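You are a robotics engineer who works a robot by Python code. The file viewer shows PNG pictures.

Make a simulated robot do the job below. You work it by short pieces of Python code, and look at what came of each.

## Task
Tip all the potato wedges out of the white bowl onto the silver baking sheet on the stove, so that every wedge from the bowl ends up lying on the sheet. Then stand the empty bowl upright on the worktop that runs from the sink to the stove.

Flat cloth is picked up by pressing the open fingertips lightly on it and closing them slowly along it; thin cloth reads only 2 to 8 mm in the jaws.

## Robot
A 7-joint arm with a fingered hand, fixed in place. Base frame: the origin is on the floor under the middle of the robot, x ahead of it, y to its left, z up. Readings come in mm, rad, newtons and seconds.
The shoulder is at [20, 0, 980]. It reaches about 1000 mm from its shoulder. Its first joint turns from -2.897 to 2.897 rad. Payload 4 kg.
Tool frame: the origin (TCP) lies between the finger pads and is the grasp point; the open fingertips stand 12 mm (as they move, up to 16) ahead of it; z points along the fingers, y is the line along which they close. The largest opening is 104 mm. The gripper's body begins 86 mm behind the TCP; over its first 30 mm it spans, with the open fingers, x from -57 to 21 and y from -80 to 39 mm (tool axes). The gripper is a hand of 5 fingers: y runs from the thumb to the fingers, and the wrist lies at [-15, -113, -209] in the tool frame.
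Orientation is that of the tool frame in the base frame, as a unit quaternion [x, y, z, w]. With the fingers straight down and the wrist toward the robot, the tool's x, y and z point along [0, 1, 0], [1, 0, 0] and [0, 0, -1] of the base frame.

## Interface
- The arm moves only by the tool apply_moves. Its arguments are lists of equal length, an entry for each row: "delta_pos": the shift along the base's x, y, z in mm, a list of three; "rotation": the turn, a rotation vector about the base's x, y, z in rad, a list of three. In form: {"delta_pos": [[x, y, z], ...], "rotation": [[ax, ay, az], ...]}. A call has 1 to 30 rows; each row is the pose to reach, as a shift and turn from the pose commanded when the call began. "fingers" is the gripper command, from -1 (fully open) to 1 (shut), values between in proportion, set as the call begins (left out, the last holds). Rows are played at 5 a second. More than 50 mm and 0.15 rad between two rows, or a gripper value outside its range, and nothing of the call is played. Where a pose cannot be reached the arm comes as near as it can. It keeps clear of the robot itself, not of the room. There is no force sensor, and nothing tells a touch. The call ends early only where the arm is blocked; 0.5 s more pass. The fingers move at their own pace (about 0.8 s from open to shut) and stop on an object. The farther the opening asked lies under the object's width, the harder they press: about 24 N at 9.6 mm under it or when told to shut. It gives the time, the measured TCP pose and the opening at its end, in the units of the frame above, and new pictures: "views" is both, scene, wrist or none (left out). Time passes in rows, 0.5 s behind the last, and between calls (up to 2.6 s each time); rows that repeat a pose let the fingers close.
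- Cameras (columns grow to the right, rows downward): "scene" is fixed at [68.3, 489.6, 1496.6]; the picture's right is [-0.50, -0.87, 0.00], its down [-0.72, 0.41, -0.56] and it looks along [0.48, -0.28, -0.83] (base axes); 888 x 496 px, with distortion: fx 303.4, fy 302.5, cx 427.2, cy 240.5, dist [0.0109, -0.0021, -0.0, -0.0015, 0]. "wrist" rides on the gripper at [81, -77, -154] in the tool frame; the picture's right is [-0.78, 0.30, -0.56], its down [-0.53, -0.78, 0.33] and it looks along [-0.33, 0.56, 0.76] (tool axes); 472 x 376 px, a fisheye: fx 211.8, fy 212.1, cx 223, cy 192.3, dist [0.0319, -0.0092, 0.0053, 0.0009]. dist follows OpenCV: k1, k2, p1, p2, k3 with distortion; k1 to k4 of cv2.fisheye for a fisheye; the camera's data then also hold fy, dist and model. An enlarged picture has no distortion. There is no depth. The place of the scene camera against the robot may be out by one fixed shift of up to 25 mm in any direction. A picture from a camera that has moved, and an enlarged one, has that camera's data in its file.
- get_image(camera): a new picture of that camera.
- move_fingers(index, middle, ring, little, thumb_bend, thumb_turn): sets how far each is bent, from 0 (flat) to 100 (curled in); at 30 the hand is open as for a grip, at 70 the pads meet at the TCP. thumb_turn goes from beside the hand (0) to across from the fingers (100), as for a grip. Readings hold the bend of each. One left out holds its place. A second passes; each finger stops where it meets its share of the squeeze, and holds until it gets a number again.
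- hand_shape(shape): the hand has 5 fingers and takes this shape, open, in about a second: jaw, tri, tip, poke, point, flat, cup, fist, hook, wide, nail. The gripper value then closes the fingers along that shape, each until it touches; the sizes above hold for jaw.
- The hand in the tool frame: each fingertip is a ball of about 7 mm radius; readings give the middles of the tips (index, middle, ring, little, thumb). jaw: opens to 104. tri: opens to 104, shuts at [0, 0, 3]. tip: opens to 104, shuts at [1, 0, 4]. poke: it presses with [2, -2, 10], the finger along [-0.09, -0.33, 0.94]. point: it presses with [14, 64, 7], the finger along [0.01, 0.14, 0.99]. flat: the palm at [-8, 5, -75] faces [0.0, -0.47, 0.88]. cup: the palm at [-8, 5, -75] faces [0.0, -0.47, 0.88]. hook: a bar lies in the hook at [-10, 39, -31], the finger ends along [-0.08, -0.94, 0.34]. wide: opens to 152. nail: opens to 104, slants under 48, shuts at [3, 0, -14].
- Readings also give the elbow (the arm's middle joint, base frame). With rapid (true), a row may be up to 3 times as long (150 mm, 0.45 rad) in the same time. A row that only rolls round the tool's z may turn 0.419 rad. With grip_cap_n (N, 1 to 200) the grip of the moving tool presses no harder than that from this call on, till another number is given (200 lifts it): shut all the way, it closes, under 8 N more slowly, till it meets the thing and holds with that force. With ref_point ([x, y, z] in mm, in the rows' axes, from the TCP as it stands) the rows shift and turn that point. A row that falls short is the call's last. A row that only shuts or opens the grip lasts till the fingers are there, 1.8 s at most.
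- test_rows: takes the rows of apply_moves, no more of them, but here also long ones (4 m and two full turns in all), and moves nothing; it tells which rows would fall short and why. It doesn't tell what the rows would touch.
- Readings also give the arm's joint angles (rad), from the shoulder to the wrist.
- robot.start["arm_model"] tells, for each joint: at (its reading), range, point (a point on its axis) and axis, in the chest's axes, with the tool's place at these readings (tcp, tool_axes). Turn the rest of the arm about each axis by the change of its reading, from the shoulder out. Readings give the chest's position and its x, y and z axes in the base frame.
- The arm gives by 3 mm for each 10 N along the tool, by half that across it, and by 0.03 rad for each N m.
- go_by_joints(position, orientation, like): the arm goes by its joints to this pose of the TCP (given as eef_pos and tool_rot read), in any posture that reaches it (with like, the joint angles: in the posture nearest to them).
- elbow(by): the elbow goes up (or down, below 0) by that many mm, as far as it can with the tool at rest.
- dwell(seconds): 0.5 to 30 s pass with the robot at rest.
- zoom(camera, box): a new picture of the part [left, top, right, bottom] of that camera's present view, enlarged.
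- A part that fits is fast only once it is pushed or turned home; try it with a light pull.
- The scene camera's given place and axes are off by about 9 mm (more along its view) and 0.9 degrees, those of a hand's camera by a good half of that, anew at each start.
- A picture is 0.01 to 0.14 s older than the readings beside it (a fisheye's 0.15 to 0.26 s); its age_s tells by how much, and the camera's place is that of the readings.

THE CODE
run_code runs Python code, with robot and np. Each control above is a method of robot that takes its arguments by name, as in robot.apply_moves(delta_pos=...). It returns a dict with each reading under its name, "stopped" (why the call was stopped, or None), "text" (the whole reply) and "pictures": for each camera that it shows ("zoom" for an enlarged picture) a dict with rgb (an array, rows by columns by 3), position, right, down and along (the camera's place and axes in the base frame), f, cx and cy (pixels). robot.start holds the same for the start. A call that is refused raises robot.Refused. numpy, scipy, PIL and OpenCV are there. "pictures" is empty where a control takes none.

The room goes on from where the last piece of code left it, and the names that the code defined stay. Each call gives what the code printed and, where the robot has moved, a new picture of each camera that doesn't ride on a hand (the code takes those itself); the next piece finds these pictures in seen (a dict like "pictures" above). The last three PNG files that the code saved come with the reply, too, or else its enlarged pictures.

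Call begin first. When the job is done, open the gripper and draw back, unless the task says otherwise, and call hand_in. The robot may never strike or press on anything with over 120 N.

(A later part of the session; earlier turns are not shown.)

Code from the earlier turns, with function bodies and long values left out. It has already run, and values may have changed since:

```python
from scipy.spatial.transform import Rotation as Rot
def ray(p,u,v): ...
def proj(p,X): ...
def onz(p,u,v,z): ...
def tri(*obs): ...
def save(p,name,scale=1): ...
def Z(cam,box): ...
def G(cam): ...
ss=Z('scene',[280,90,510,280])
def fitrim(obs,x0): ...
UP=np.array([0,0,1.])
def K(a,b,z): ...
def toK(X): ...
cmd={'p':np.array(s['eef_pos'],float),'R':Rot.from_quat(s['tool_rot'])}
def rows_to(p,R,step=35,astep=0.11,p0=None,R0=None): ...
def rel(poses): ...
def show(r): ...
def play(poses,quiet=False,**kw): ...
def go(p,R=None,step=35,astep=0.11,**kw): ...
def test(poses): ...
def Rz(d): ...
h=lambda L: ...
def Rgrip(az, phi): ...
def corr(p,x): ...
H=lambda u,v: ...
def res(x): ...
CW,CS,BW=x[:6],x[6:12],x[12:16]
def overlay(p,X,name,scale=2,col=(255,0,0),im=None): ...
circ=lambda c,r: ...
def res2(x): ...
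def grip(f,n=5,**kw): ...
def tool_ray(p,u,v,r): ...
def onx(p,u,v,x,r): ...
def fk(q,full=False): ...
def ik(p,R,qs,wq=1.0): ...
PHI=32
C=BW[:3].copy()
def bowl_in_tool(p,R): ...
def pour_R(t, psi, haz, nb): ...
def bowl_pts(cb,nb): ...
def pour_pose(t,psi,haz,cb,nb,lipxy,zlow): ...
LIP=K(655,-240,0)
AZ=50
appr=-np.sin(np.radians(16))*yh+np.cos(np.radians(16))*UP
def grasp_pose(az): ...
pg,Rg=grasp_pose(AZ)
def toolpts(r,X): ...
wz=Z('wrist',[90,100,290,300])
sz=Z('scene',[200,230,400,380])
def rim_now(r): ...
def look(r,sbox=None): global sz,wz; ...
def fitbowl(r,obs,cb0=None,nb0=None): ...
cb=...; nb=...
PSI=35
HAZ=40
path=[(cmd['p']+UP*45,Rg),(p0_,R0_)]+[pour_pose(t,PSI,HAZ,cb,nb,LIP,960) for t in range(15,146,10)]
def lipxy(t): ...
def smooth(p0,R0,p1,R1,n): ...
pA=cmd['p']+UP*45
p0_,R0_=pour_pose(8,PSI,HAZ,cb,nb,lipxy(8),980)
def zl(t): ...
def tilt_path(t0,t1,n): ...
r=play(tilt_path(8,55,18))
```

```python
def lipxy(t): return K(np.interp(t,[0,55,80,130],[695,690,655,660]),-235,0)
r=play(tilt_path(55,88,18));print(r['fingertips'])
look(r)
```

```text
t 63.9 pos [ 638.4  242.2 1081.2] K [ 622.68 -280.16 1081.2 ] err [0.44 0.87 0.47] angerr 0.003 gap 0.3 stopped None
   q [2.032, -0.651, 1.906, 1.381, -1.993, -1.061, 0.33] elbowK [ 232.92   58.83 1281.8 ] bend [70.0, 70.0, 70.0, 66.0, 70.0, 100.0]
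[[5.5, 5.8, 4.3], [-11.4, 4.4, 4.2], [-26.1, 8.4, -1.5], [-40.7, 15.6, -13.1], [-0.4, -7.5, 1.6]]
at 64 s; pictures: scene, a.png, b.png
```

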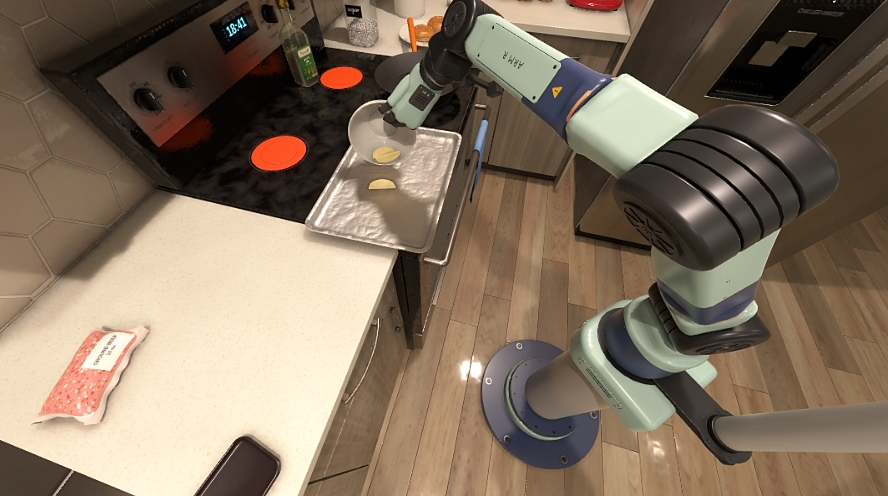

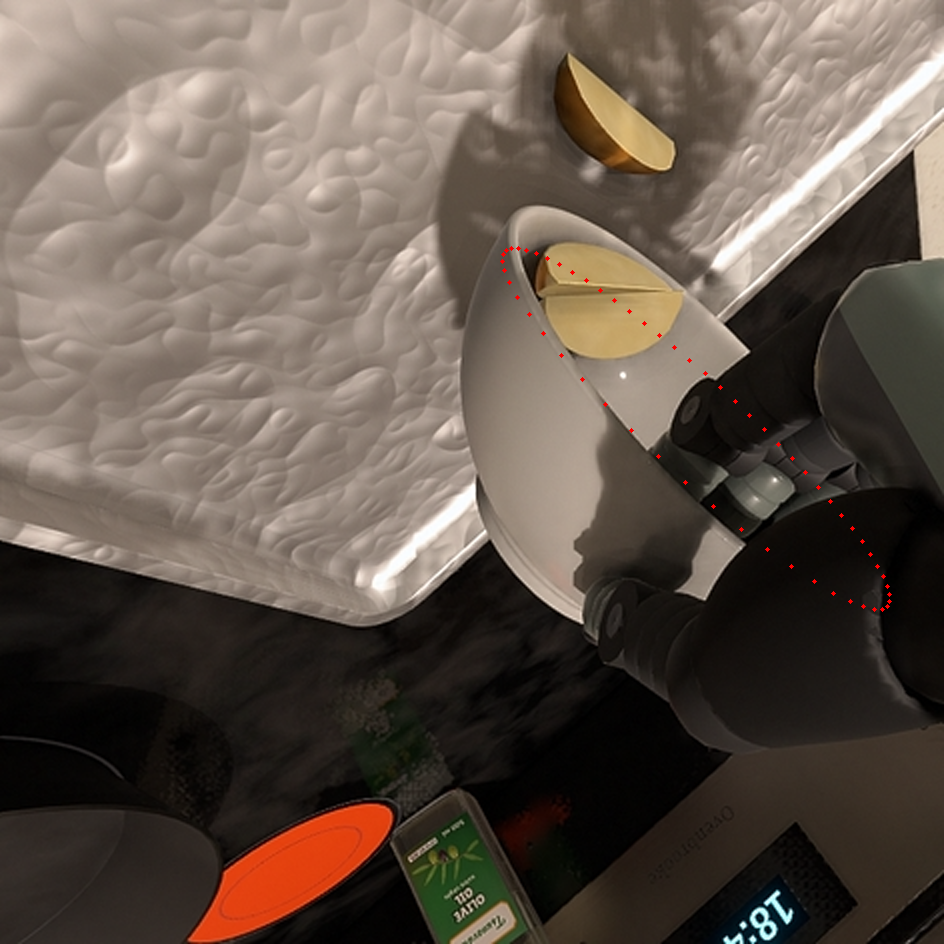

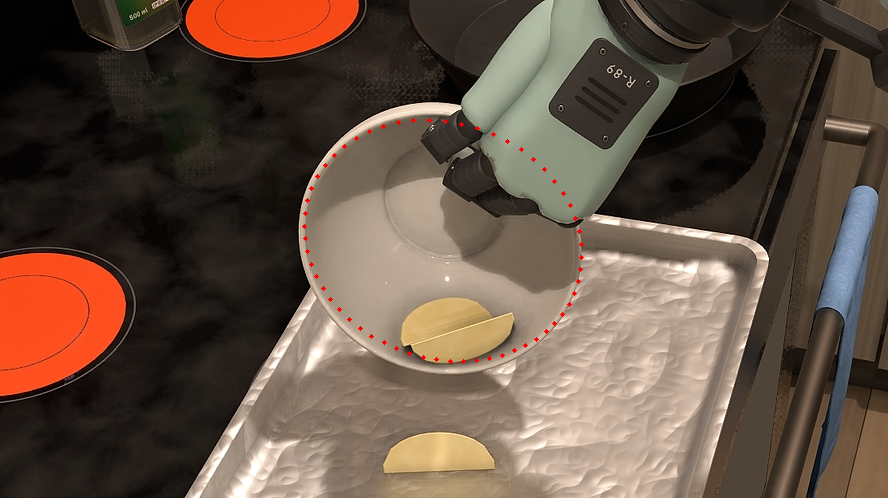

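```python
cb2,nb2=fitbowl(r,[(corr(wz,CW),h([(514,230),(518,280),(548,340),(600,410),(660,472),(740,548),(545,210),(600,232),(670,282),(742,353)])),
  (corr(sz,CS),[(302,235),(315,175),(360,123),(420,106),(460,109),(315,290),(360,345),(440,371),(510,358),(560,318),(581,260)])])
print(cb,nb)
print('wedge',tri((corr(wz,CW),*H(569,54)),(corr(sz,CS),495,470)),toK(tri((corr(wz,CW),*H(569,54)),(corr(sz,CS),495,470))[0]),toK(tri((corr(wz,CW),*H(676,147)),(corr(sz,CS),384,473))[0]))
```

```text
rimc K [ 654.54 -231.59 1041.91] axis K [-0.33  0.93  0.17] tilt 80.1 low 967.1 rms 1.40
  in tool [-11.8   68.66   8.02] [-0.08  0.5  -0.87] TCP in bowl: depth 28.0 radius 64.3
[-10.07  67.93  15.55] [-0.05  0.62 -0.78]
wedge (array([573.01, 303.95, 925.11]), [np.float64(2.441161462248669), np.float64(2.441161462248598)]) [ 620.11 -190.25  925.11] [ 682.05 -169.43  926.36]
at 64 s; pictures: none, as the robot has not moved
```

```python
cb,nb=cb2,nb2
def lipxy(t): return K(660,-272,0)
def zl(t): return 955
p1,R1_=pour_pose(80,PSI,HAZ,cb,nb,lipxy(80),zl(80));print(toK(p1-cmd['p']),np.degrees((R1_*cmd['R'].inv()).as_rotvec()))
r=play(smooth(cmd['p'],cmd['R'],p1,R1_,10)+tilt_path(80,105,18));print(r['fingertips'])
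look(r,[300,90,480,230])
```

```text
[ 10.36 -52.31 -11.96] [ 0.33 -0.08 -0.24]
t 69.7 pos [ 650.9  228.9 1079.3] K [ 622.11 -298.4  1079.3 ] err [0.38 0.29 0.7 ] angerr 0.004 gap 0.3 stopped None
   q [2.084, -0.517, 2.066, 1.621, -1.716, -0.784, -0.552] elbowK [ 191.84   32.74 1308.8 ] bend [70.0, 70.0, 70.0, 68.0, 70.0, 100.0]
[[4.3, 6.7, 3.9], [-11.4, 4.4, 4.2], [-26.7, 7.6, -1.5], [-42.2, 12.2, -13.0], [0.4, -6.1, 2.0]]
at 70 s; pictures: scene, a.png, b.png
```

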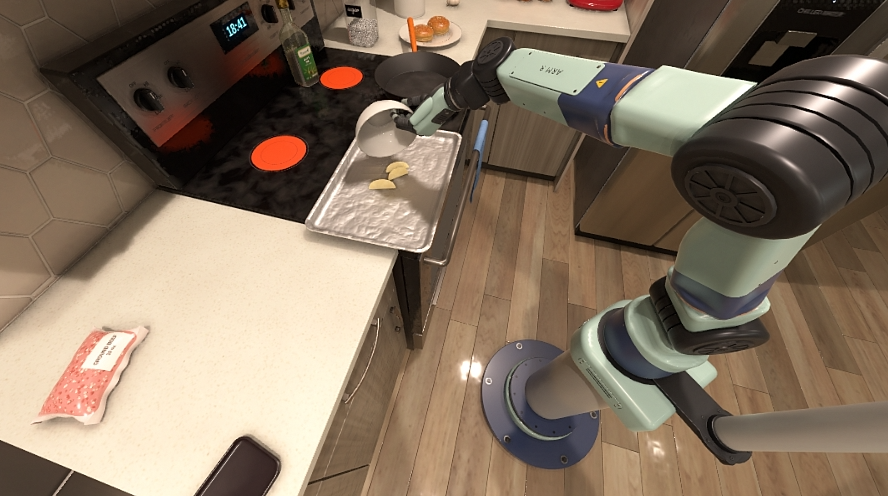

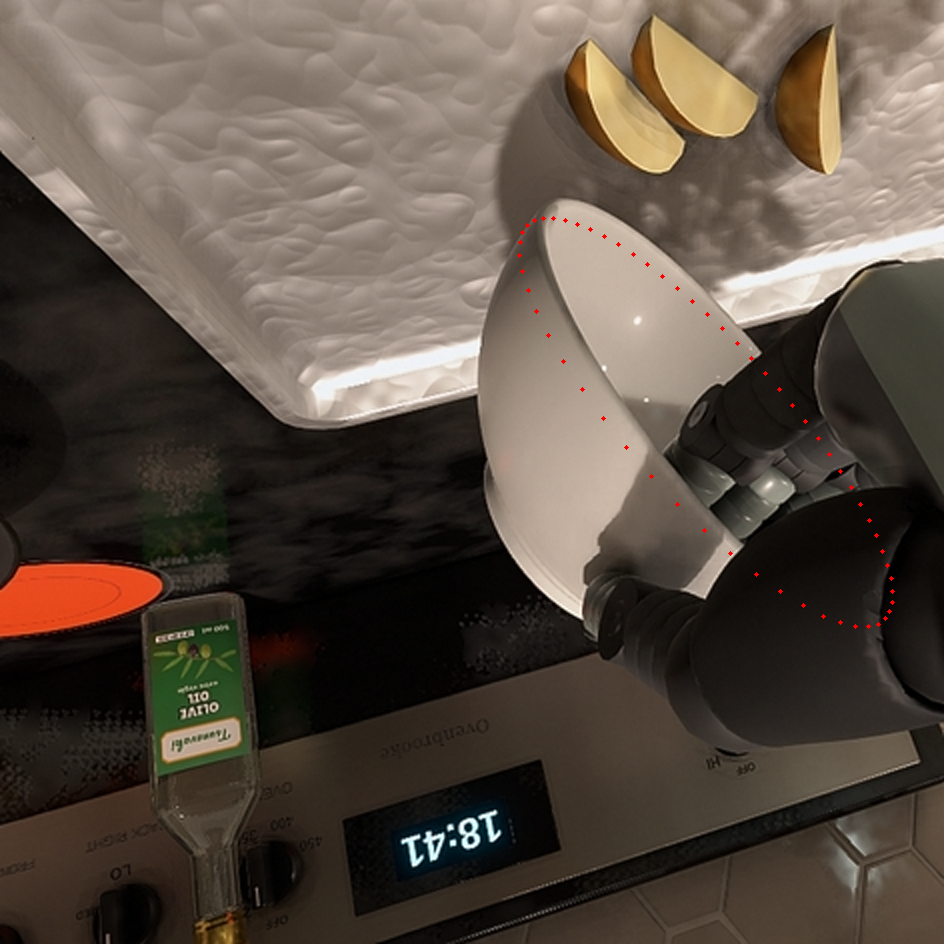

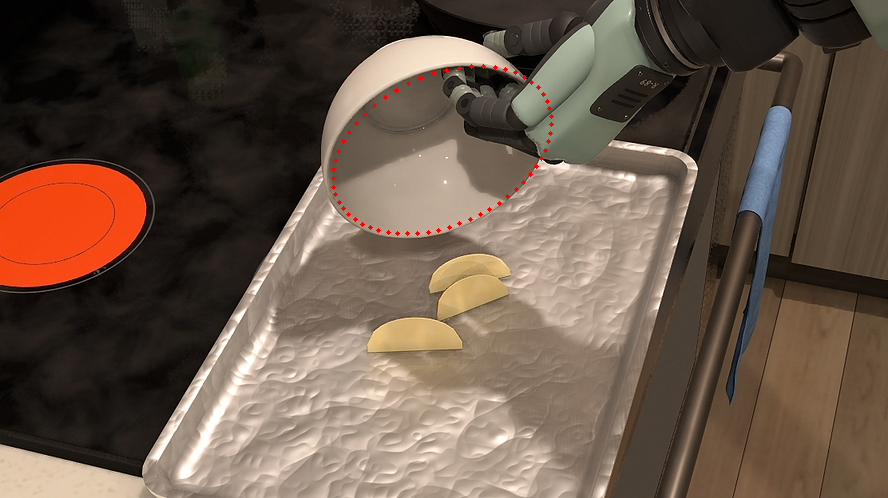

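```python
def lipxy(t): return K(np.interp(t,[0,55,105],[695,685,660]),np.interp(t,[0,60,105],[-225,-240,-272]),0)
def zl(t): return 990
p1,R1_=pour_pose(105,PSI,HAZ,cb,nb,lipxy(105),990)
r=play(smooth(cmd['p'],cmd['R'],p1,R1_,6),quiet=True)
r=play(tilt_path(105,0,30));print(r['fingertips'])
look(r)
```

```text
Traceback (most recent call last):
  File "code35", line 6, in <module>
    r=play(tilt_path(105,0,30));print(r['fingertips'])
  File "code6", line 21, in play
    r=robot.apply_moves(**rel(ch),**kw); last['r']=r
Refused: row 13 steps farther than a row can; nothing moved
at 71 s; pictures: scene
```

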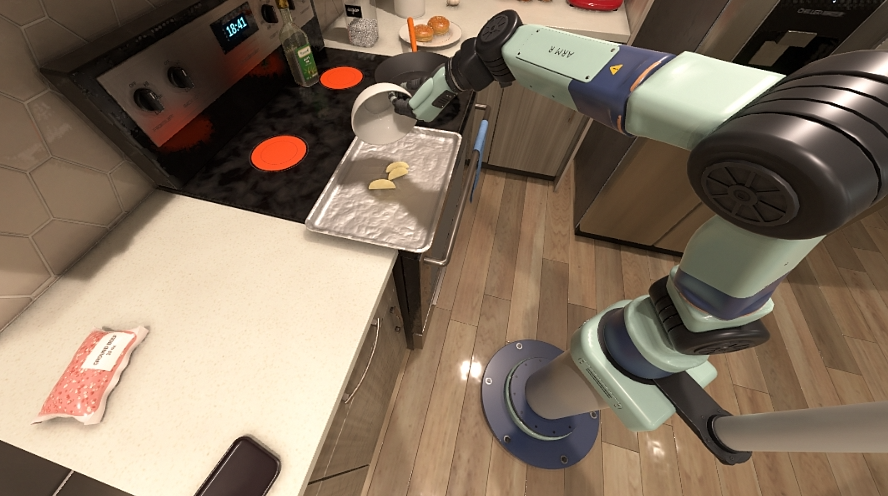

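```python
r=play(tilt_path(105,55,22),quiet=True)
r=play(tilt_path(55,0,22));print(r['fingertips'])
look(r)
```

```text
t 80.5 pos [ 583.4  224.2 1028.8] K [ 571.06 -253.99 1028.8 ] err [ 0.18 -0.13 -0.2 ] angerr 0.004 gap 0.3 stopped None
   q [2.004, -0.525, 1.934, 1.845, -1.223, -0.869, 1.267] elbowK [ 195.37   51.97 1309.7 ] bend [70.0, 71.0, 71.0, 69.0, 70.0, 100.0]
[[5.8, 7.1, 3.9], [-10.1, 3.8, 3.0], [-26.4, 8.1, -1.8], [-41.1, 10.6, -13.2], [0.4, -6.1, 2.0]]
at 80 s; pictures: scene, a.png, b.png
```

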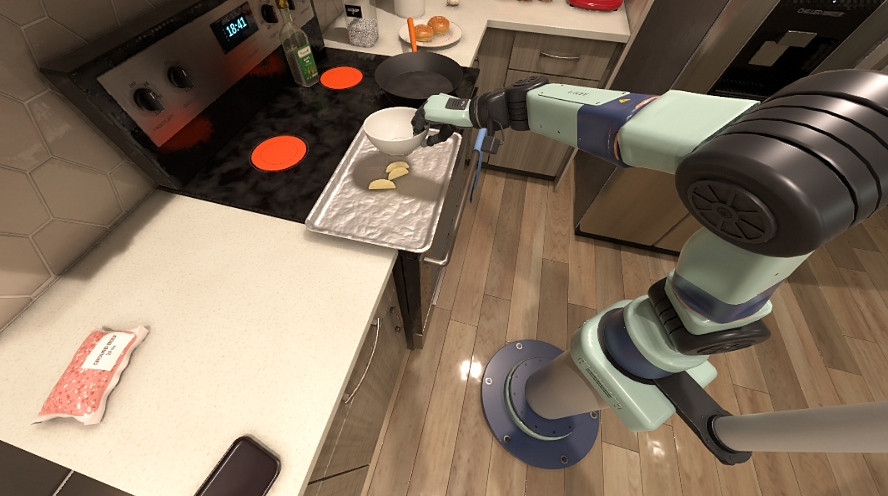

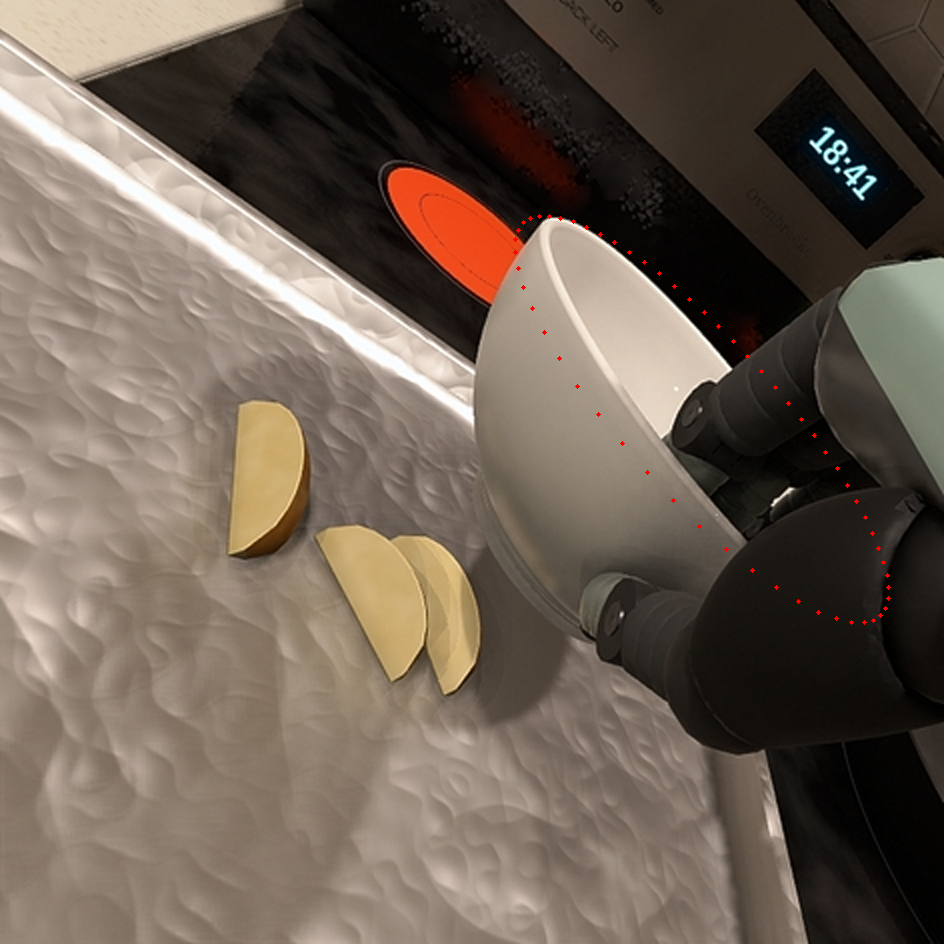

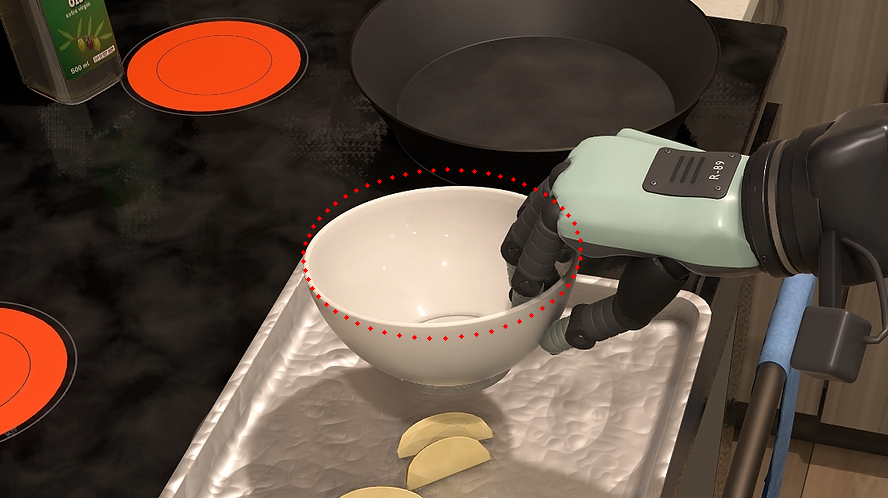

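```python
cb,nb=fitbowl(r,[(corr(wz,CW),h([(545,235),(556,285),(590,355),(640,425),(690,485),(745,545),(562,220),(610,245),(670,300),(728,368)])),
  (corr(sz,CS),[(308,258),(325,225),(380,198),(450,187),(510,192),(320,293),(370,320),(440,328),(510,311),(560,280)])])
def level_pose(az,cxy,zrim):
    R=Rgrip(az,PHI);n=R.apply(nb);axs=np.cross(n,UP);R=Rot.from_rotvec(axs/np.linalg.norm(axs)*np.arccos(n[2]))*R
    return np.array([cxy[0],cxy[1],zrim])-R.apply(cb),R
pH,RH=level_pose(AZ,C,C[2]+80);print(toK(pH),np.degrees((RH*cmd['R'].inv()).as_rotvec()))
pL,RL=level_pose(AZ,C,C[2]+25)
t=test([(pH,RH),(pL,RL)])
r=play(smooth(cmd['p'],cmd['R'],pH,RH,24),quiet=True)
r=play(smooth(cmd['p'],cmd['R'],pL,RL,8));print(r['fingertips'])
look(r)
```

```text
rimc K [ 634.67 -269.48 1053.96] axis K [ 0.06 -0.1   0.99] tilt 6.7 low 983.3 rms 0.84
  in tool [-14.08  67.83  10.93] [-0.18  0.54 -0.82] TCP in bowl: depth 30.3 radius 63.3
[ 656.91  192.82 1031.08] [-1.45 -6.66  8.42]
every row is in reach
fingertips at the last pose, as now bent (base frame): [[329.0, 611.0, 976.0], [339.0, 598.0, 978.0], [350.0, 589.0, 987.0], [358.0, 578.0, 1000.0], [326.0, 598.0, 971.0]]
t 87.6 pos [327.4 601.2 976.2] K [656.62 193.61 976.2 ] err [-0.76  0.35  0.12] angerr 0.004 gap 0.3 stopped None
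   q [1.094, -0.867, 1.901, 1.751, -0.607, -0.243, 1.211] elbowK [ 103.38  262.9  1225.8 ] bend [70.0, 71.0, 71.0, 70.0, 70.0, 100.0]
[[5.8, 7.1, 3.9], [-10.7, 4.3, 3.8], [-26.4, 8.1, -1.8], [-42.2, 10.6, -13.2], [1.1, -6.9, 2.1]]
at 88 s; pictures: scene, a.png, b.png
```

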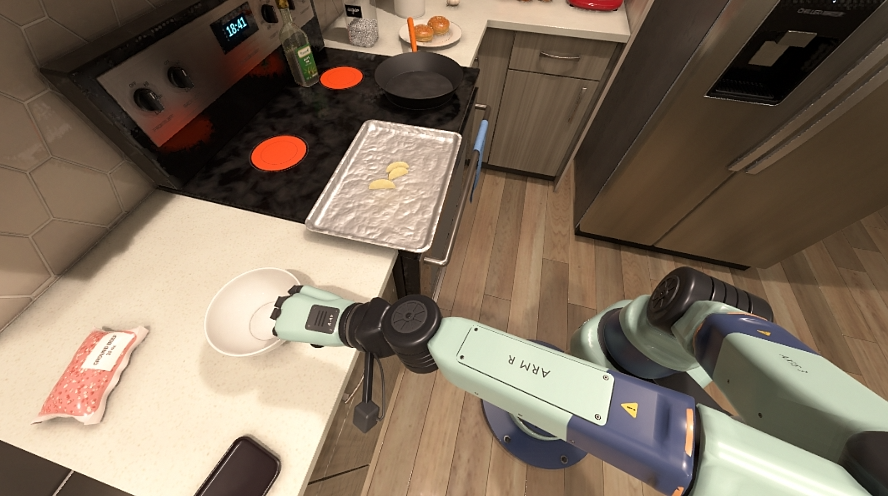

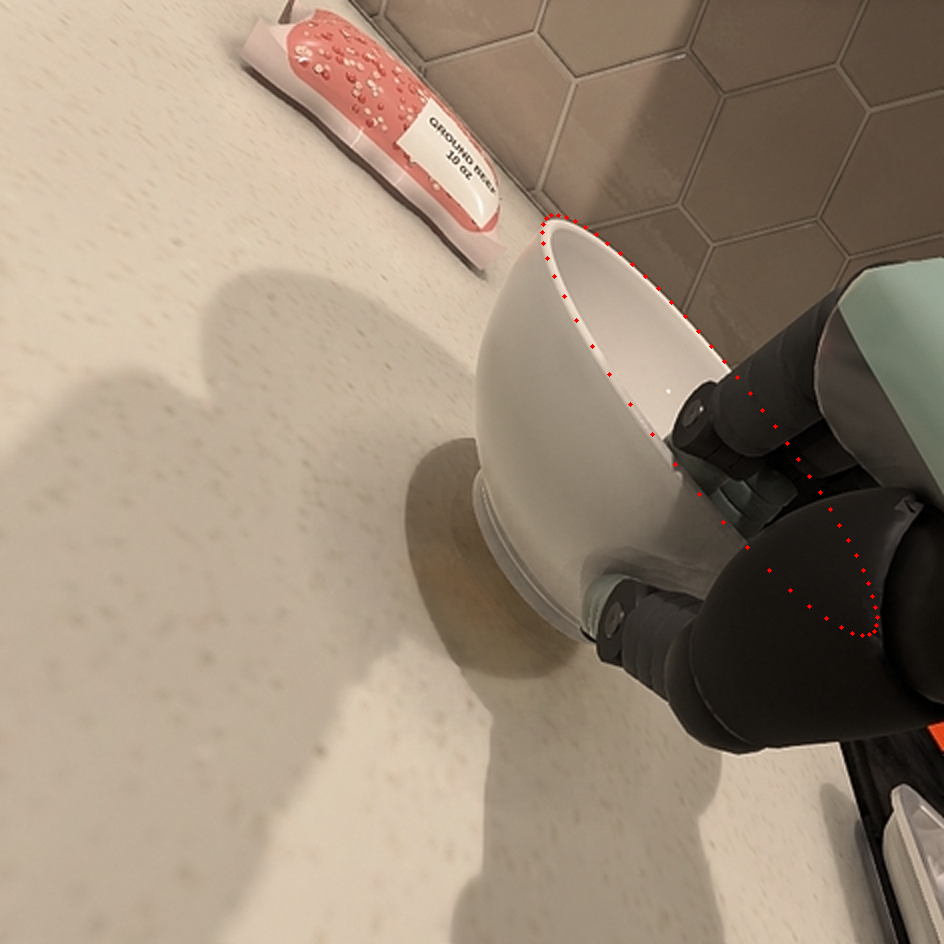

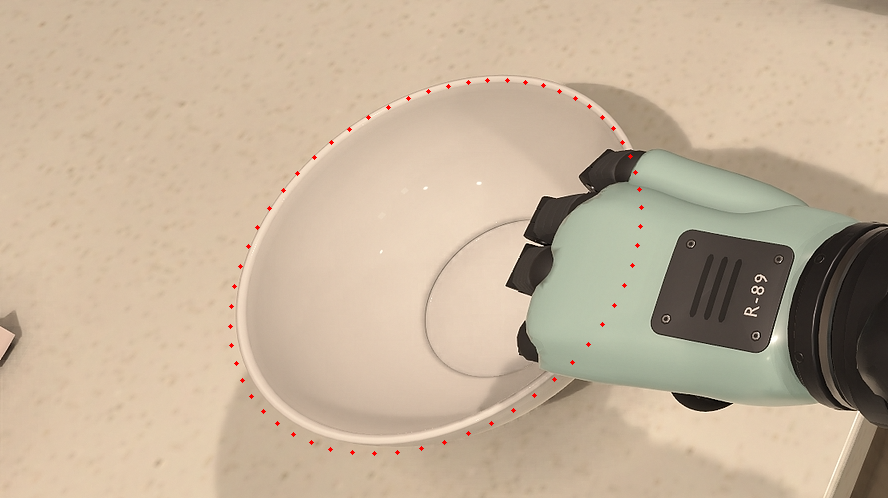

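```python
cb,nb=fitbowl(r,[(corr(wz,CW),h([(546,238),(557,285),(590,352),(640,422),(690,482),(745,543),(562,221),(610,247),(670,302),(728,369)])),
  (corr(sz,CS),[(241,315),(254,248),(300,177),(370,118),(440,87),(505,78),(570,91),(620,132),(256,382),(300,424),(370,440),(450,424),(520,387)])])
pD,RD=level_pose(AZ,C,C[2]+6)
r=play(smooth(cmd['p'],cmd['R'],pD,RD,7),quiet=True)
r=go(pD-UP*7,RD,step=1.5);print(r['fingertips'])
look(r)
```

```text
rimc K [ 720.94  186.9  1004.64] axis K [ 0.01 -0.02  1.  ] tilt 1.3 low 936.9 rms 1.16
  in tool [-17.28  67.17  13.46] [-0.2   0.54 -0.81] TCP in bowl: depth 29.1 radius 64.4
t 90.8 pos [326.5 600.9 952.8] K [655.77 194.03 952.8 ] err [ 1.02 -1.33  1.49] angerr 0.002 gap 0.3 stopped None
   q [1.073, -0.97, 1.861, 1.768, -0.553, -0.288, 1.237] elbowK [ 102.95  287.51 1193.7 ] bend [70.0, 71.0, 70.0, 70.0, 70.0, 100.0]
[[8.2, 6.7, 4.4], [-10.7, 4.3, 3.8], [-27.3, 8.7, -1.7], [-41.2, 11.3, -13.3], [1.1, -6.9, 2.1]]
at 91 s; pictures: scene, a.png, b.png
```

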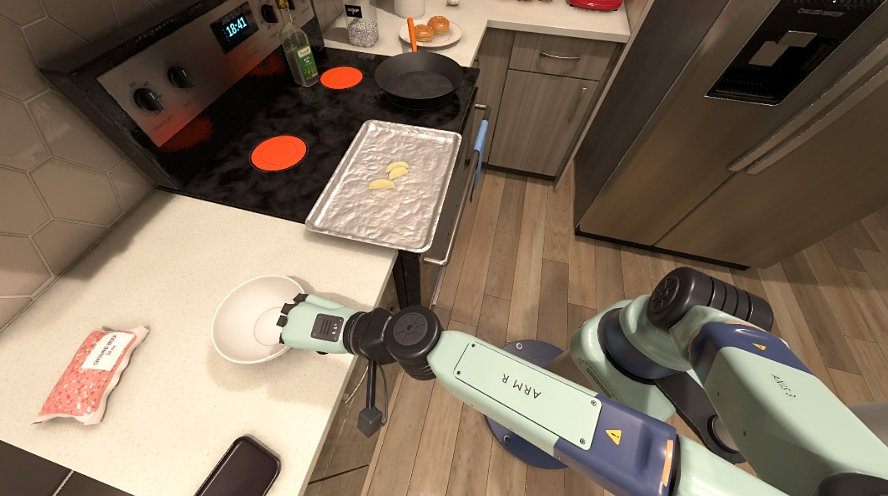

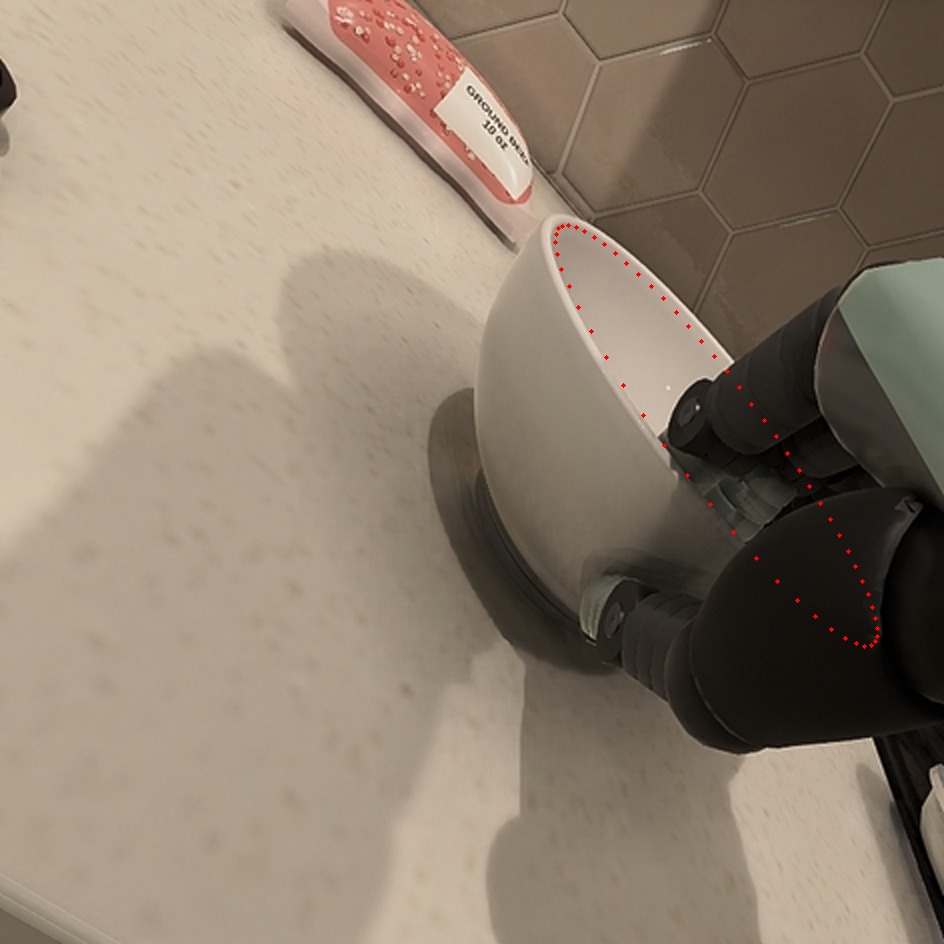

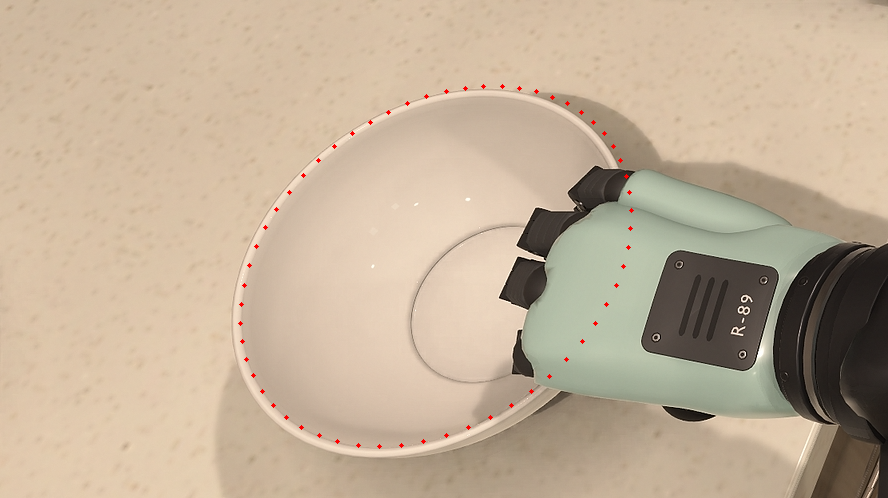

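```python
r=grip(0.7,3)
r=grip(0.3,4)
wz=Z('wrist',[90,100,290,300]);overlay(corr(wz,CW),circ(C,74),'a.png')
sz=Z('scene',[200,230,400,380]);overlay(corr(sz,CS),circ(C,74),'b.png',1)
print(toK(toolpts(r,r['fingertips'])), [round(np.hypot(*(p[:2]-C[:2])),1) for p in toolpts(r,r['fingertips'])])
```

```text
t 92.2 pos [325.  602.2 950.6] K [655.63 196.01 950.6 ] err [-0.48 -0.03 -0.71] angerr 0.004 gap 15.6 stopped None
   q [1.07, -0.979, 1.859, 1.768, -0.546, -0.29, 1.239] elbowK [ 104.23  286.1  1192.2 ] bend [64.0, 64.0, 64.0, 64.0, 65.0, 100.0]
   tips [[6.1, 14.9, 4.4], [-10.7, 14.3, 3.5], [-26.5, 15.3, -0.3], [-42.2, 17.4, -11.4], [0.0, -16.7, 2.6]]
t 93.6 pos [325.  602.2 950.7] K [655.63 196.01 950.7 ] err [-0.48 -0.03 -0.61] angerr 0.004 gap 35.3 stopped None
   q [1.07, -0.977, 1.859, 1.768, -0.546, -0.29, 1.239] elbowK [ 104.23  286.1  1192.2 ] bend [56.0, 56.0, 56.0, 56.0, 56.0, 100.0]
   tips [[5.8, 24.9, 3.9], [-11.5, 25.3, 4.0], [-27.1, 26.4, 0.3], [-41.8, 27.7, -12.1], [-0.4, -27.1, 2.8]]
[[677.75 205.74 959.91]
 [679.56 188.92 963.56]
 [679.64 174.35 970.34]
 [674.87 161.75 984.12]
 [635.07 190.34 933.74]] [np.float64(45.4), np.float64(40.5), np.float64(43.1), np.float64(53.0), np.float64(85.0)]
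at 94 s; pictures: scene, a.png, b.png
```

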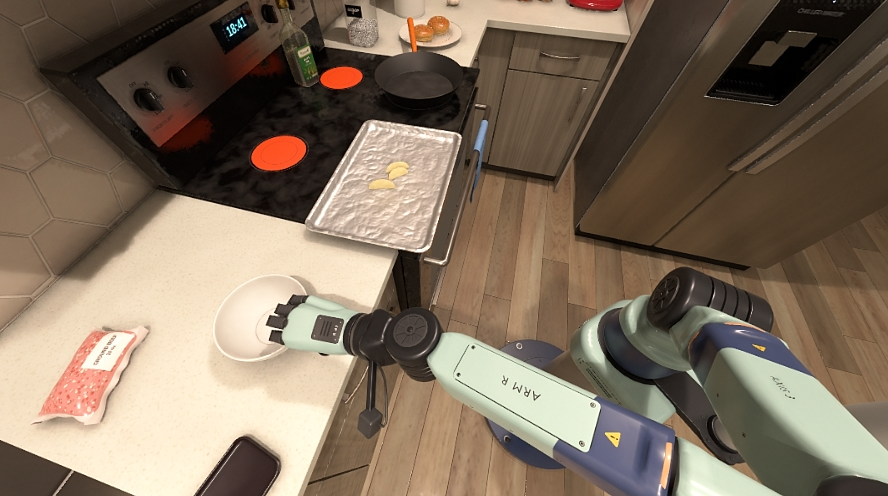

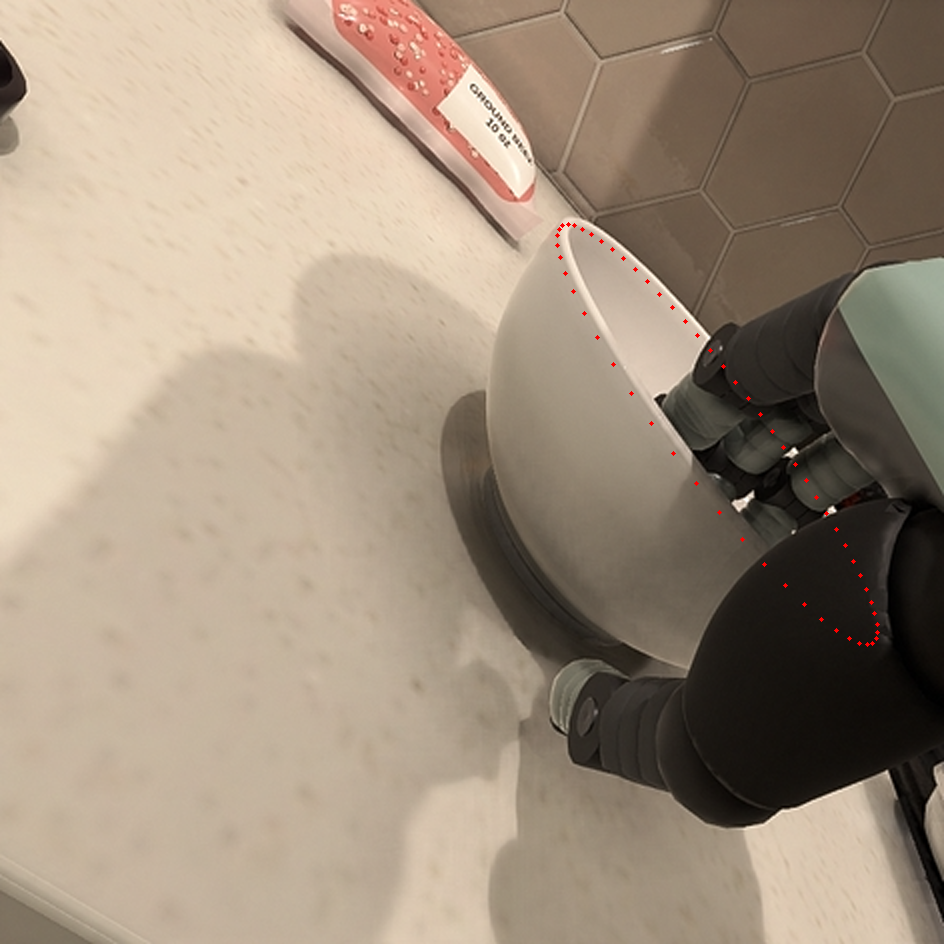

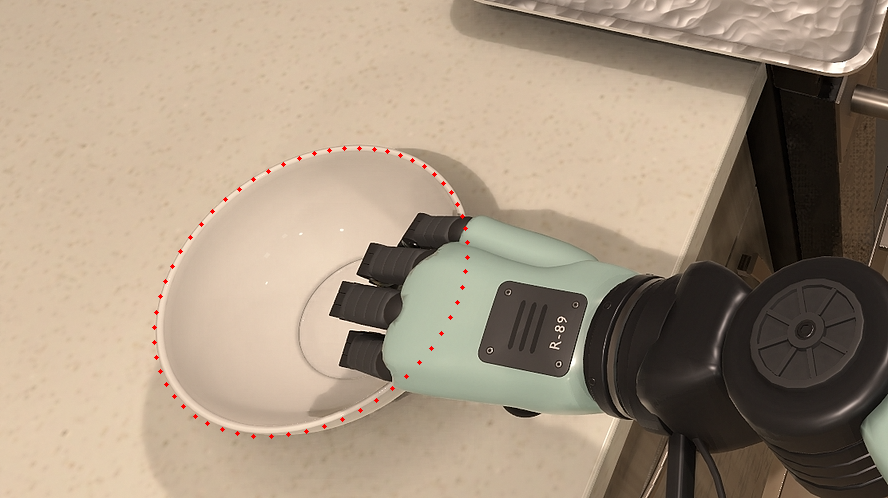

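```python
r=go(cmd['p']+appr*75,step=8,quiet=True)
r=go(K(600,150,1150),Rgrip(50,25),step=25,astep=0.06)
r=grip(-1,5)
r=robot.dwell(seconds=2)
sb9=Z('scene',[190,250,340,380]);ss9=Z('scene',[280,90,510,280])
overlay(corr(sb9,CS),circ(C,74),'a.png',1)
save(np.vstack([ss['rgb'],ss9['rgb']]),'b.png')
save(G('wrist'),'c.png',2)
```

```text
t 97.8 pos [ 318.4  530.3 1149.8] K [ 600.12  149.84 1149.8 ] err [ 0.2  -0.03 -0.2 ] angerr 0.005 gap 35.3 stopped None
   q [1.529, -0.133, 2.581, 1.632, -0.379, 0.354, 0.503] elbowK [  49.07   21.07 1355.  ] bend [56.0, 56.0, 56.0, 56.0, 56.0, 100.0]
t 103.7 pos [ 318.4  530.2 1150. ] K [ 600.05  149.77 1150.  ] err [ 0.2  -0.13  0.  ] angerr 0.005 gap 97.5 stopped None
   q [1.527, -0.133, 2.58, 1.632, -0.38, 0.354, 0.504] elbowK [  49.07   21.07 1355.  ] bend [31.0, 30.0, 30.0, 32.0, 34.0, 97.0]
   tips [[5.8, 56.9, 3.8], [-11.0, 58.7, 3.8], [-28.1, 60.1, -0.3], [-43.1, 55.5, -18.1], [0.7, -59.4, 0.2]]
at 107 s; pictures: scene, a.png, b.png, c.png
```

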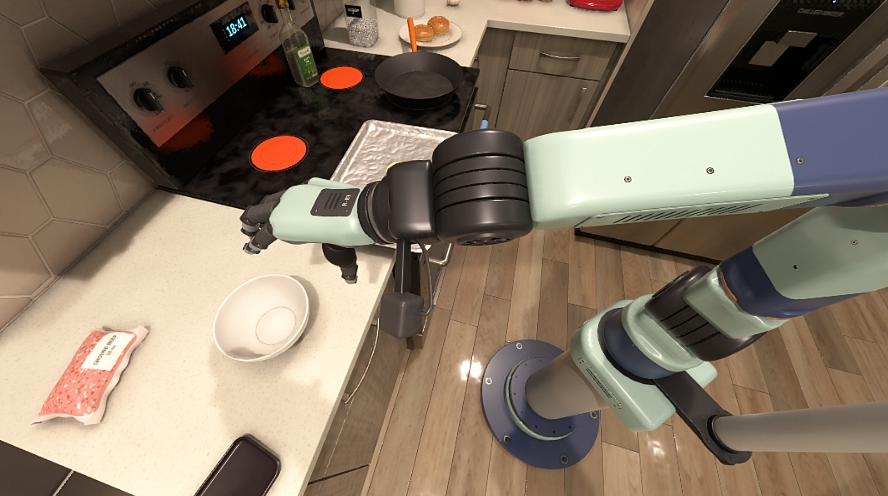

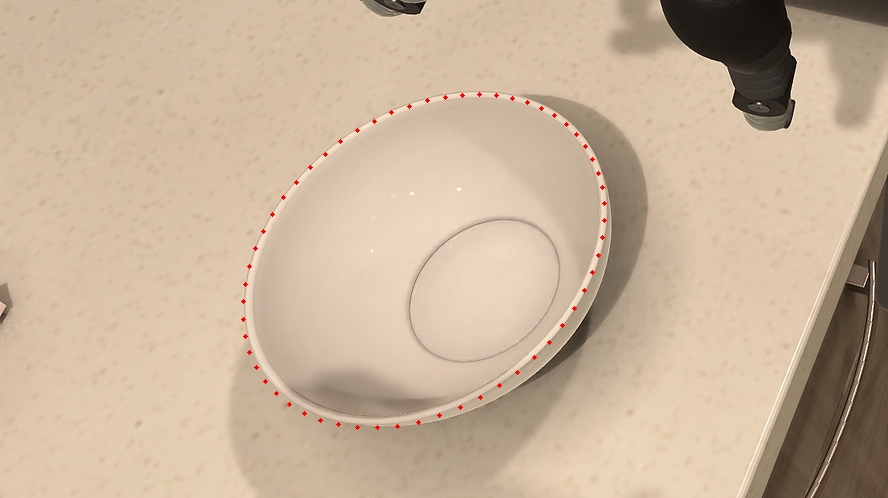

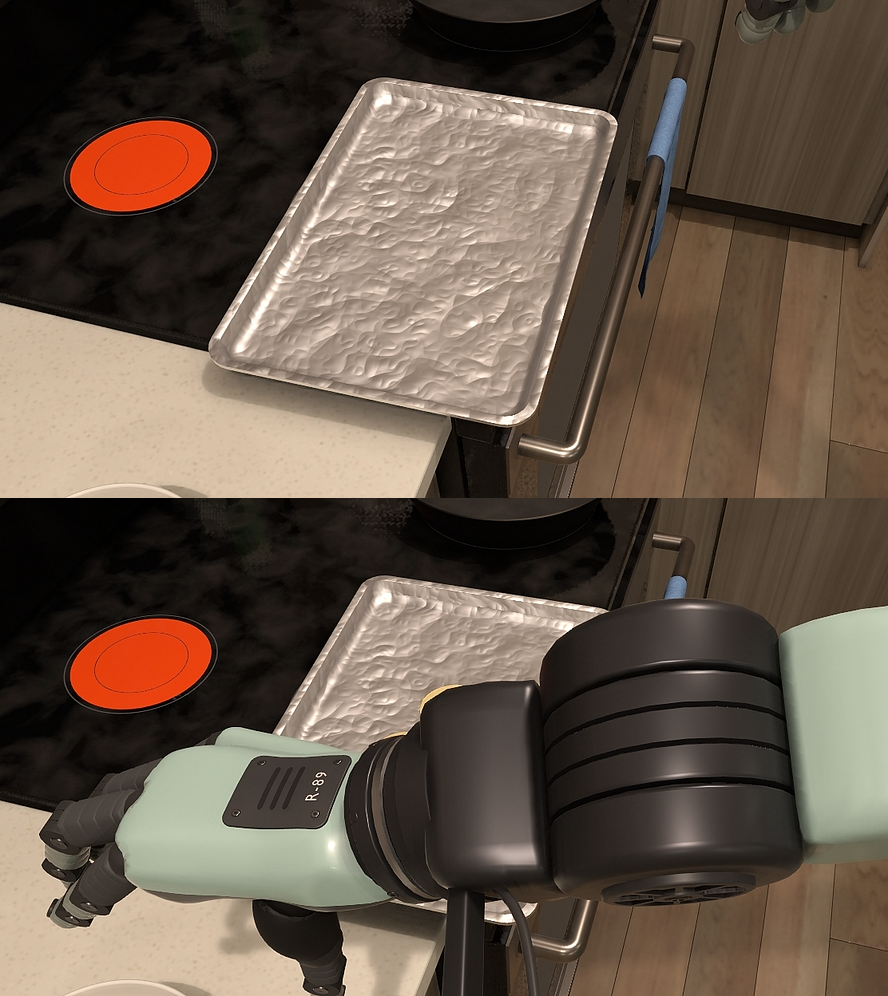

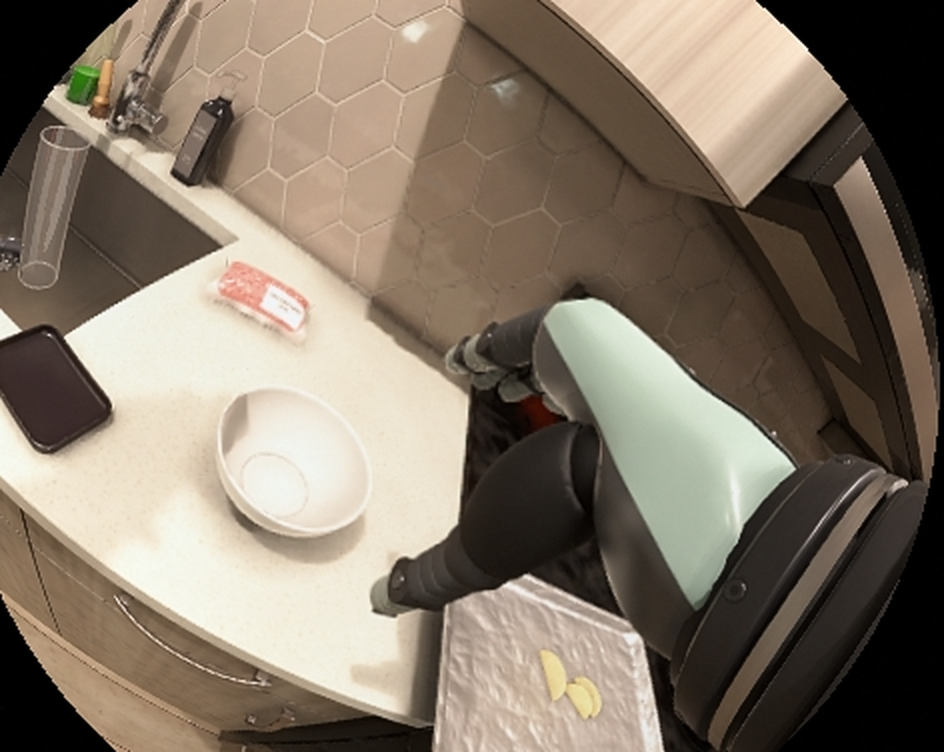

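```python
pth=rows_to(K(430,-60,1270),Rgrip(10,15),step=25,astep=0.06)
t=test(pth)
if 'every row is in reach' in t['text']:
    r=play(pth)
    ss9=Z('scene',[280,90,510,280]);save(np.vstack([ss['rgb'],ss9['rgb']]),'a.png')
    save(Z('scene',[350,145,430,205]),'b.png')
    save(G('wrist'),'c.png',2)
```

```text
every row is in reach
fingertips at the last pose, as now bent (base frame): [[400.0, 277.0, 1282.0], [405.0, 261.0, 1282.0], [408.0, 244.0, 1286.0], [402.0, 228.0, 1303.0], [290.0, 252.0, 1254.0]]
t 112.0 pos [ 347.1  260.2 1270.7] K [ 429.43  -61.45 1270.7 ] err [ 0.62 -1.43  0.7 ] angerr 0.006 gap 97.5 stopped None
   q [1.108, 0.394, 2.431, 1.564, -1.058, 1.415, 1.045] elbowK [ -32.31 -152.95 1332.9 ] bend [31.0, 30.0, 30.0, 31.0, 34.0, 97.0]
at 113 s; pictures: scene, a.png, b.png, c.png
```

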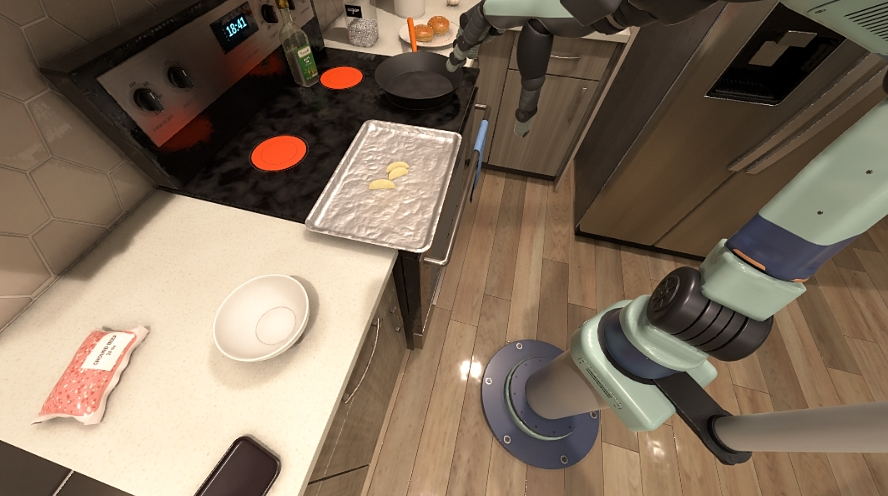

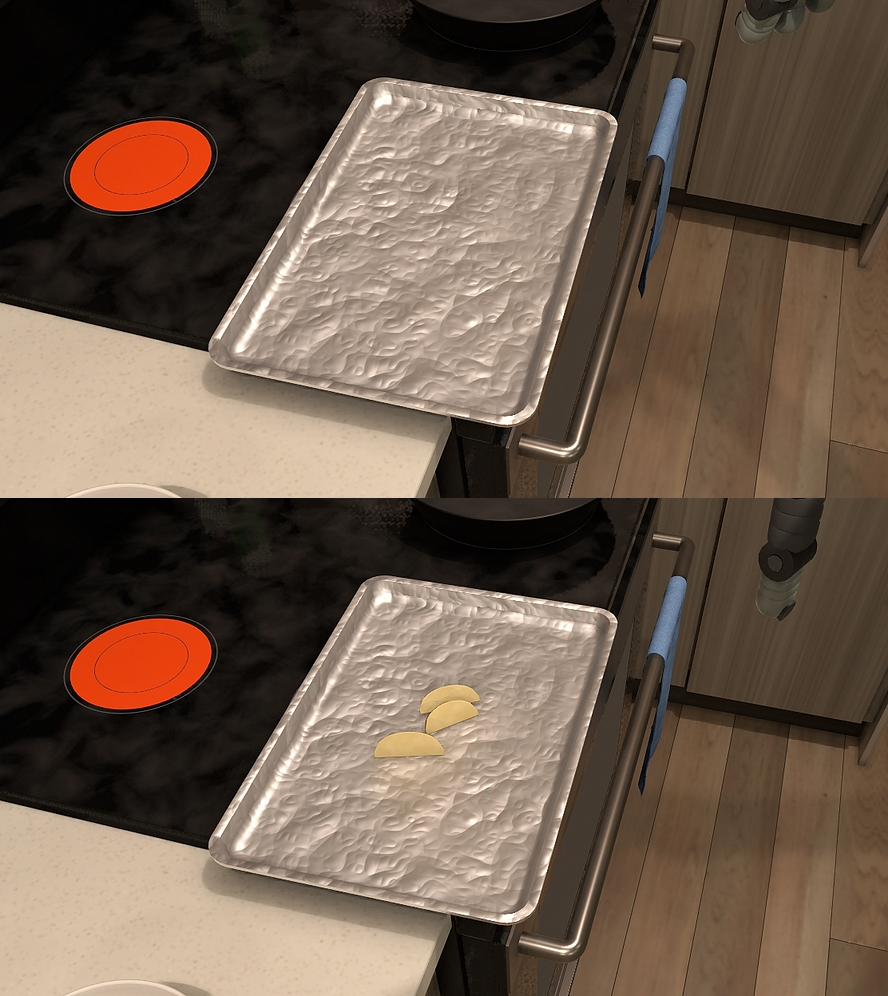

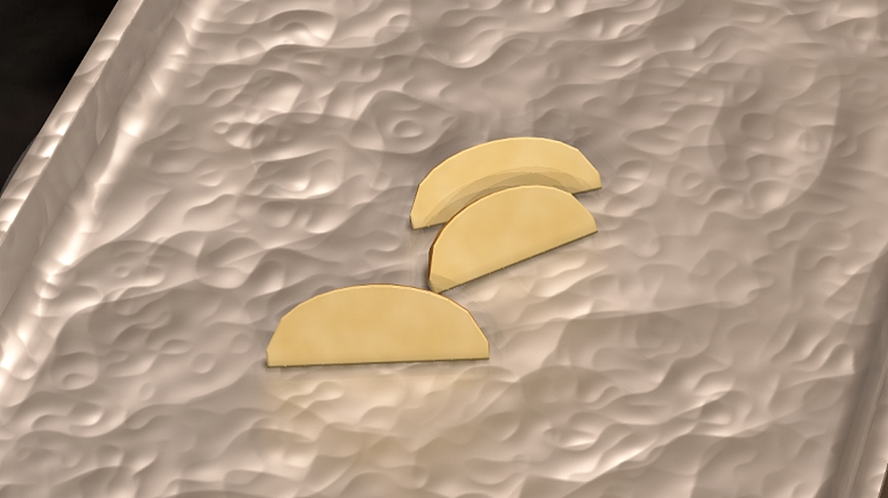

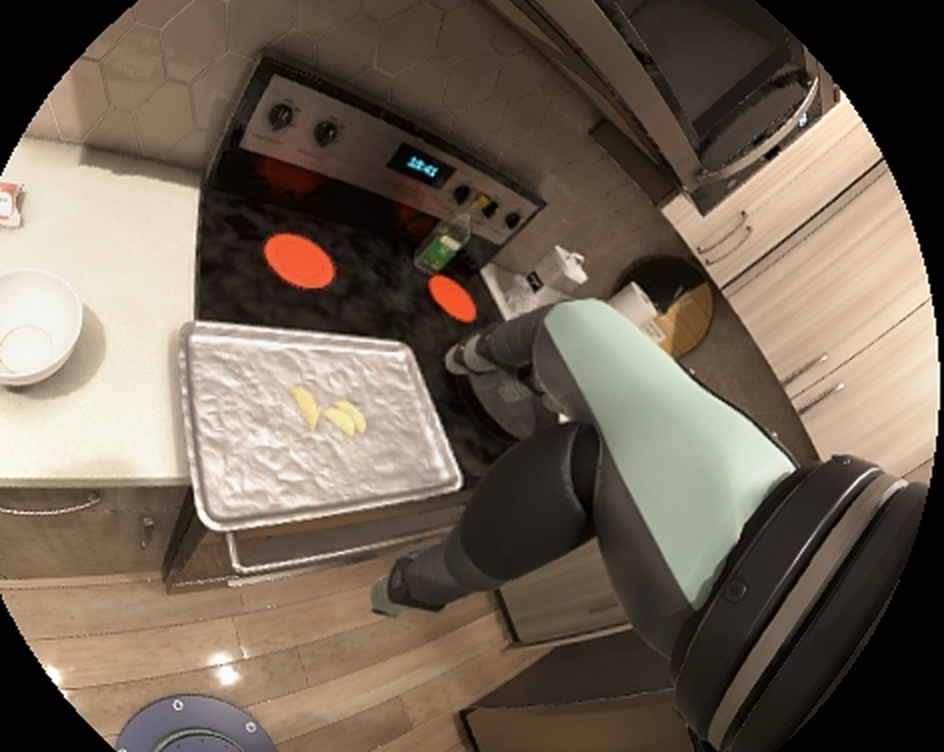

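Request:
hand_in()

```text
Handed in.
```

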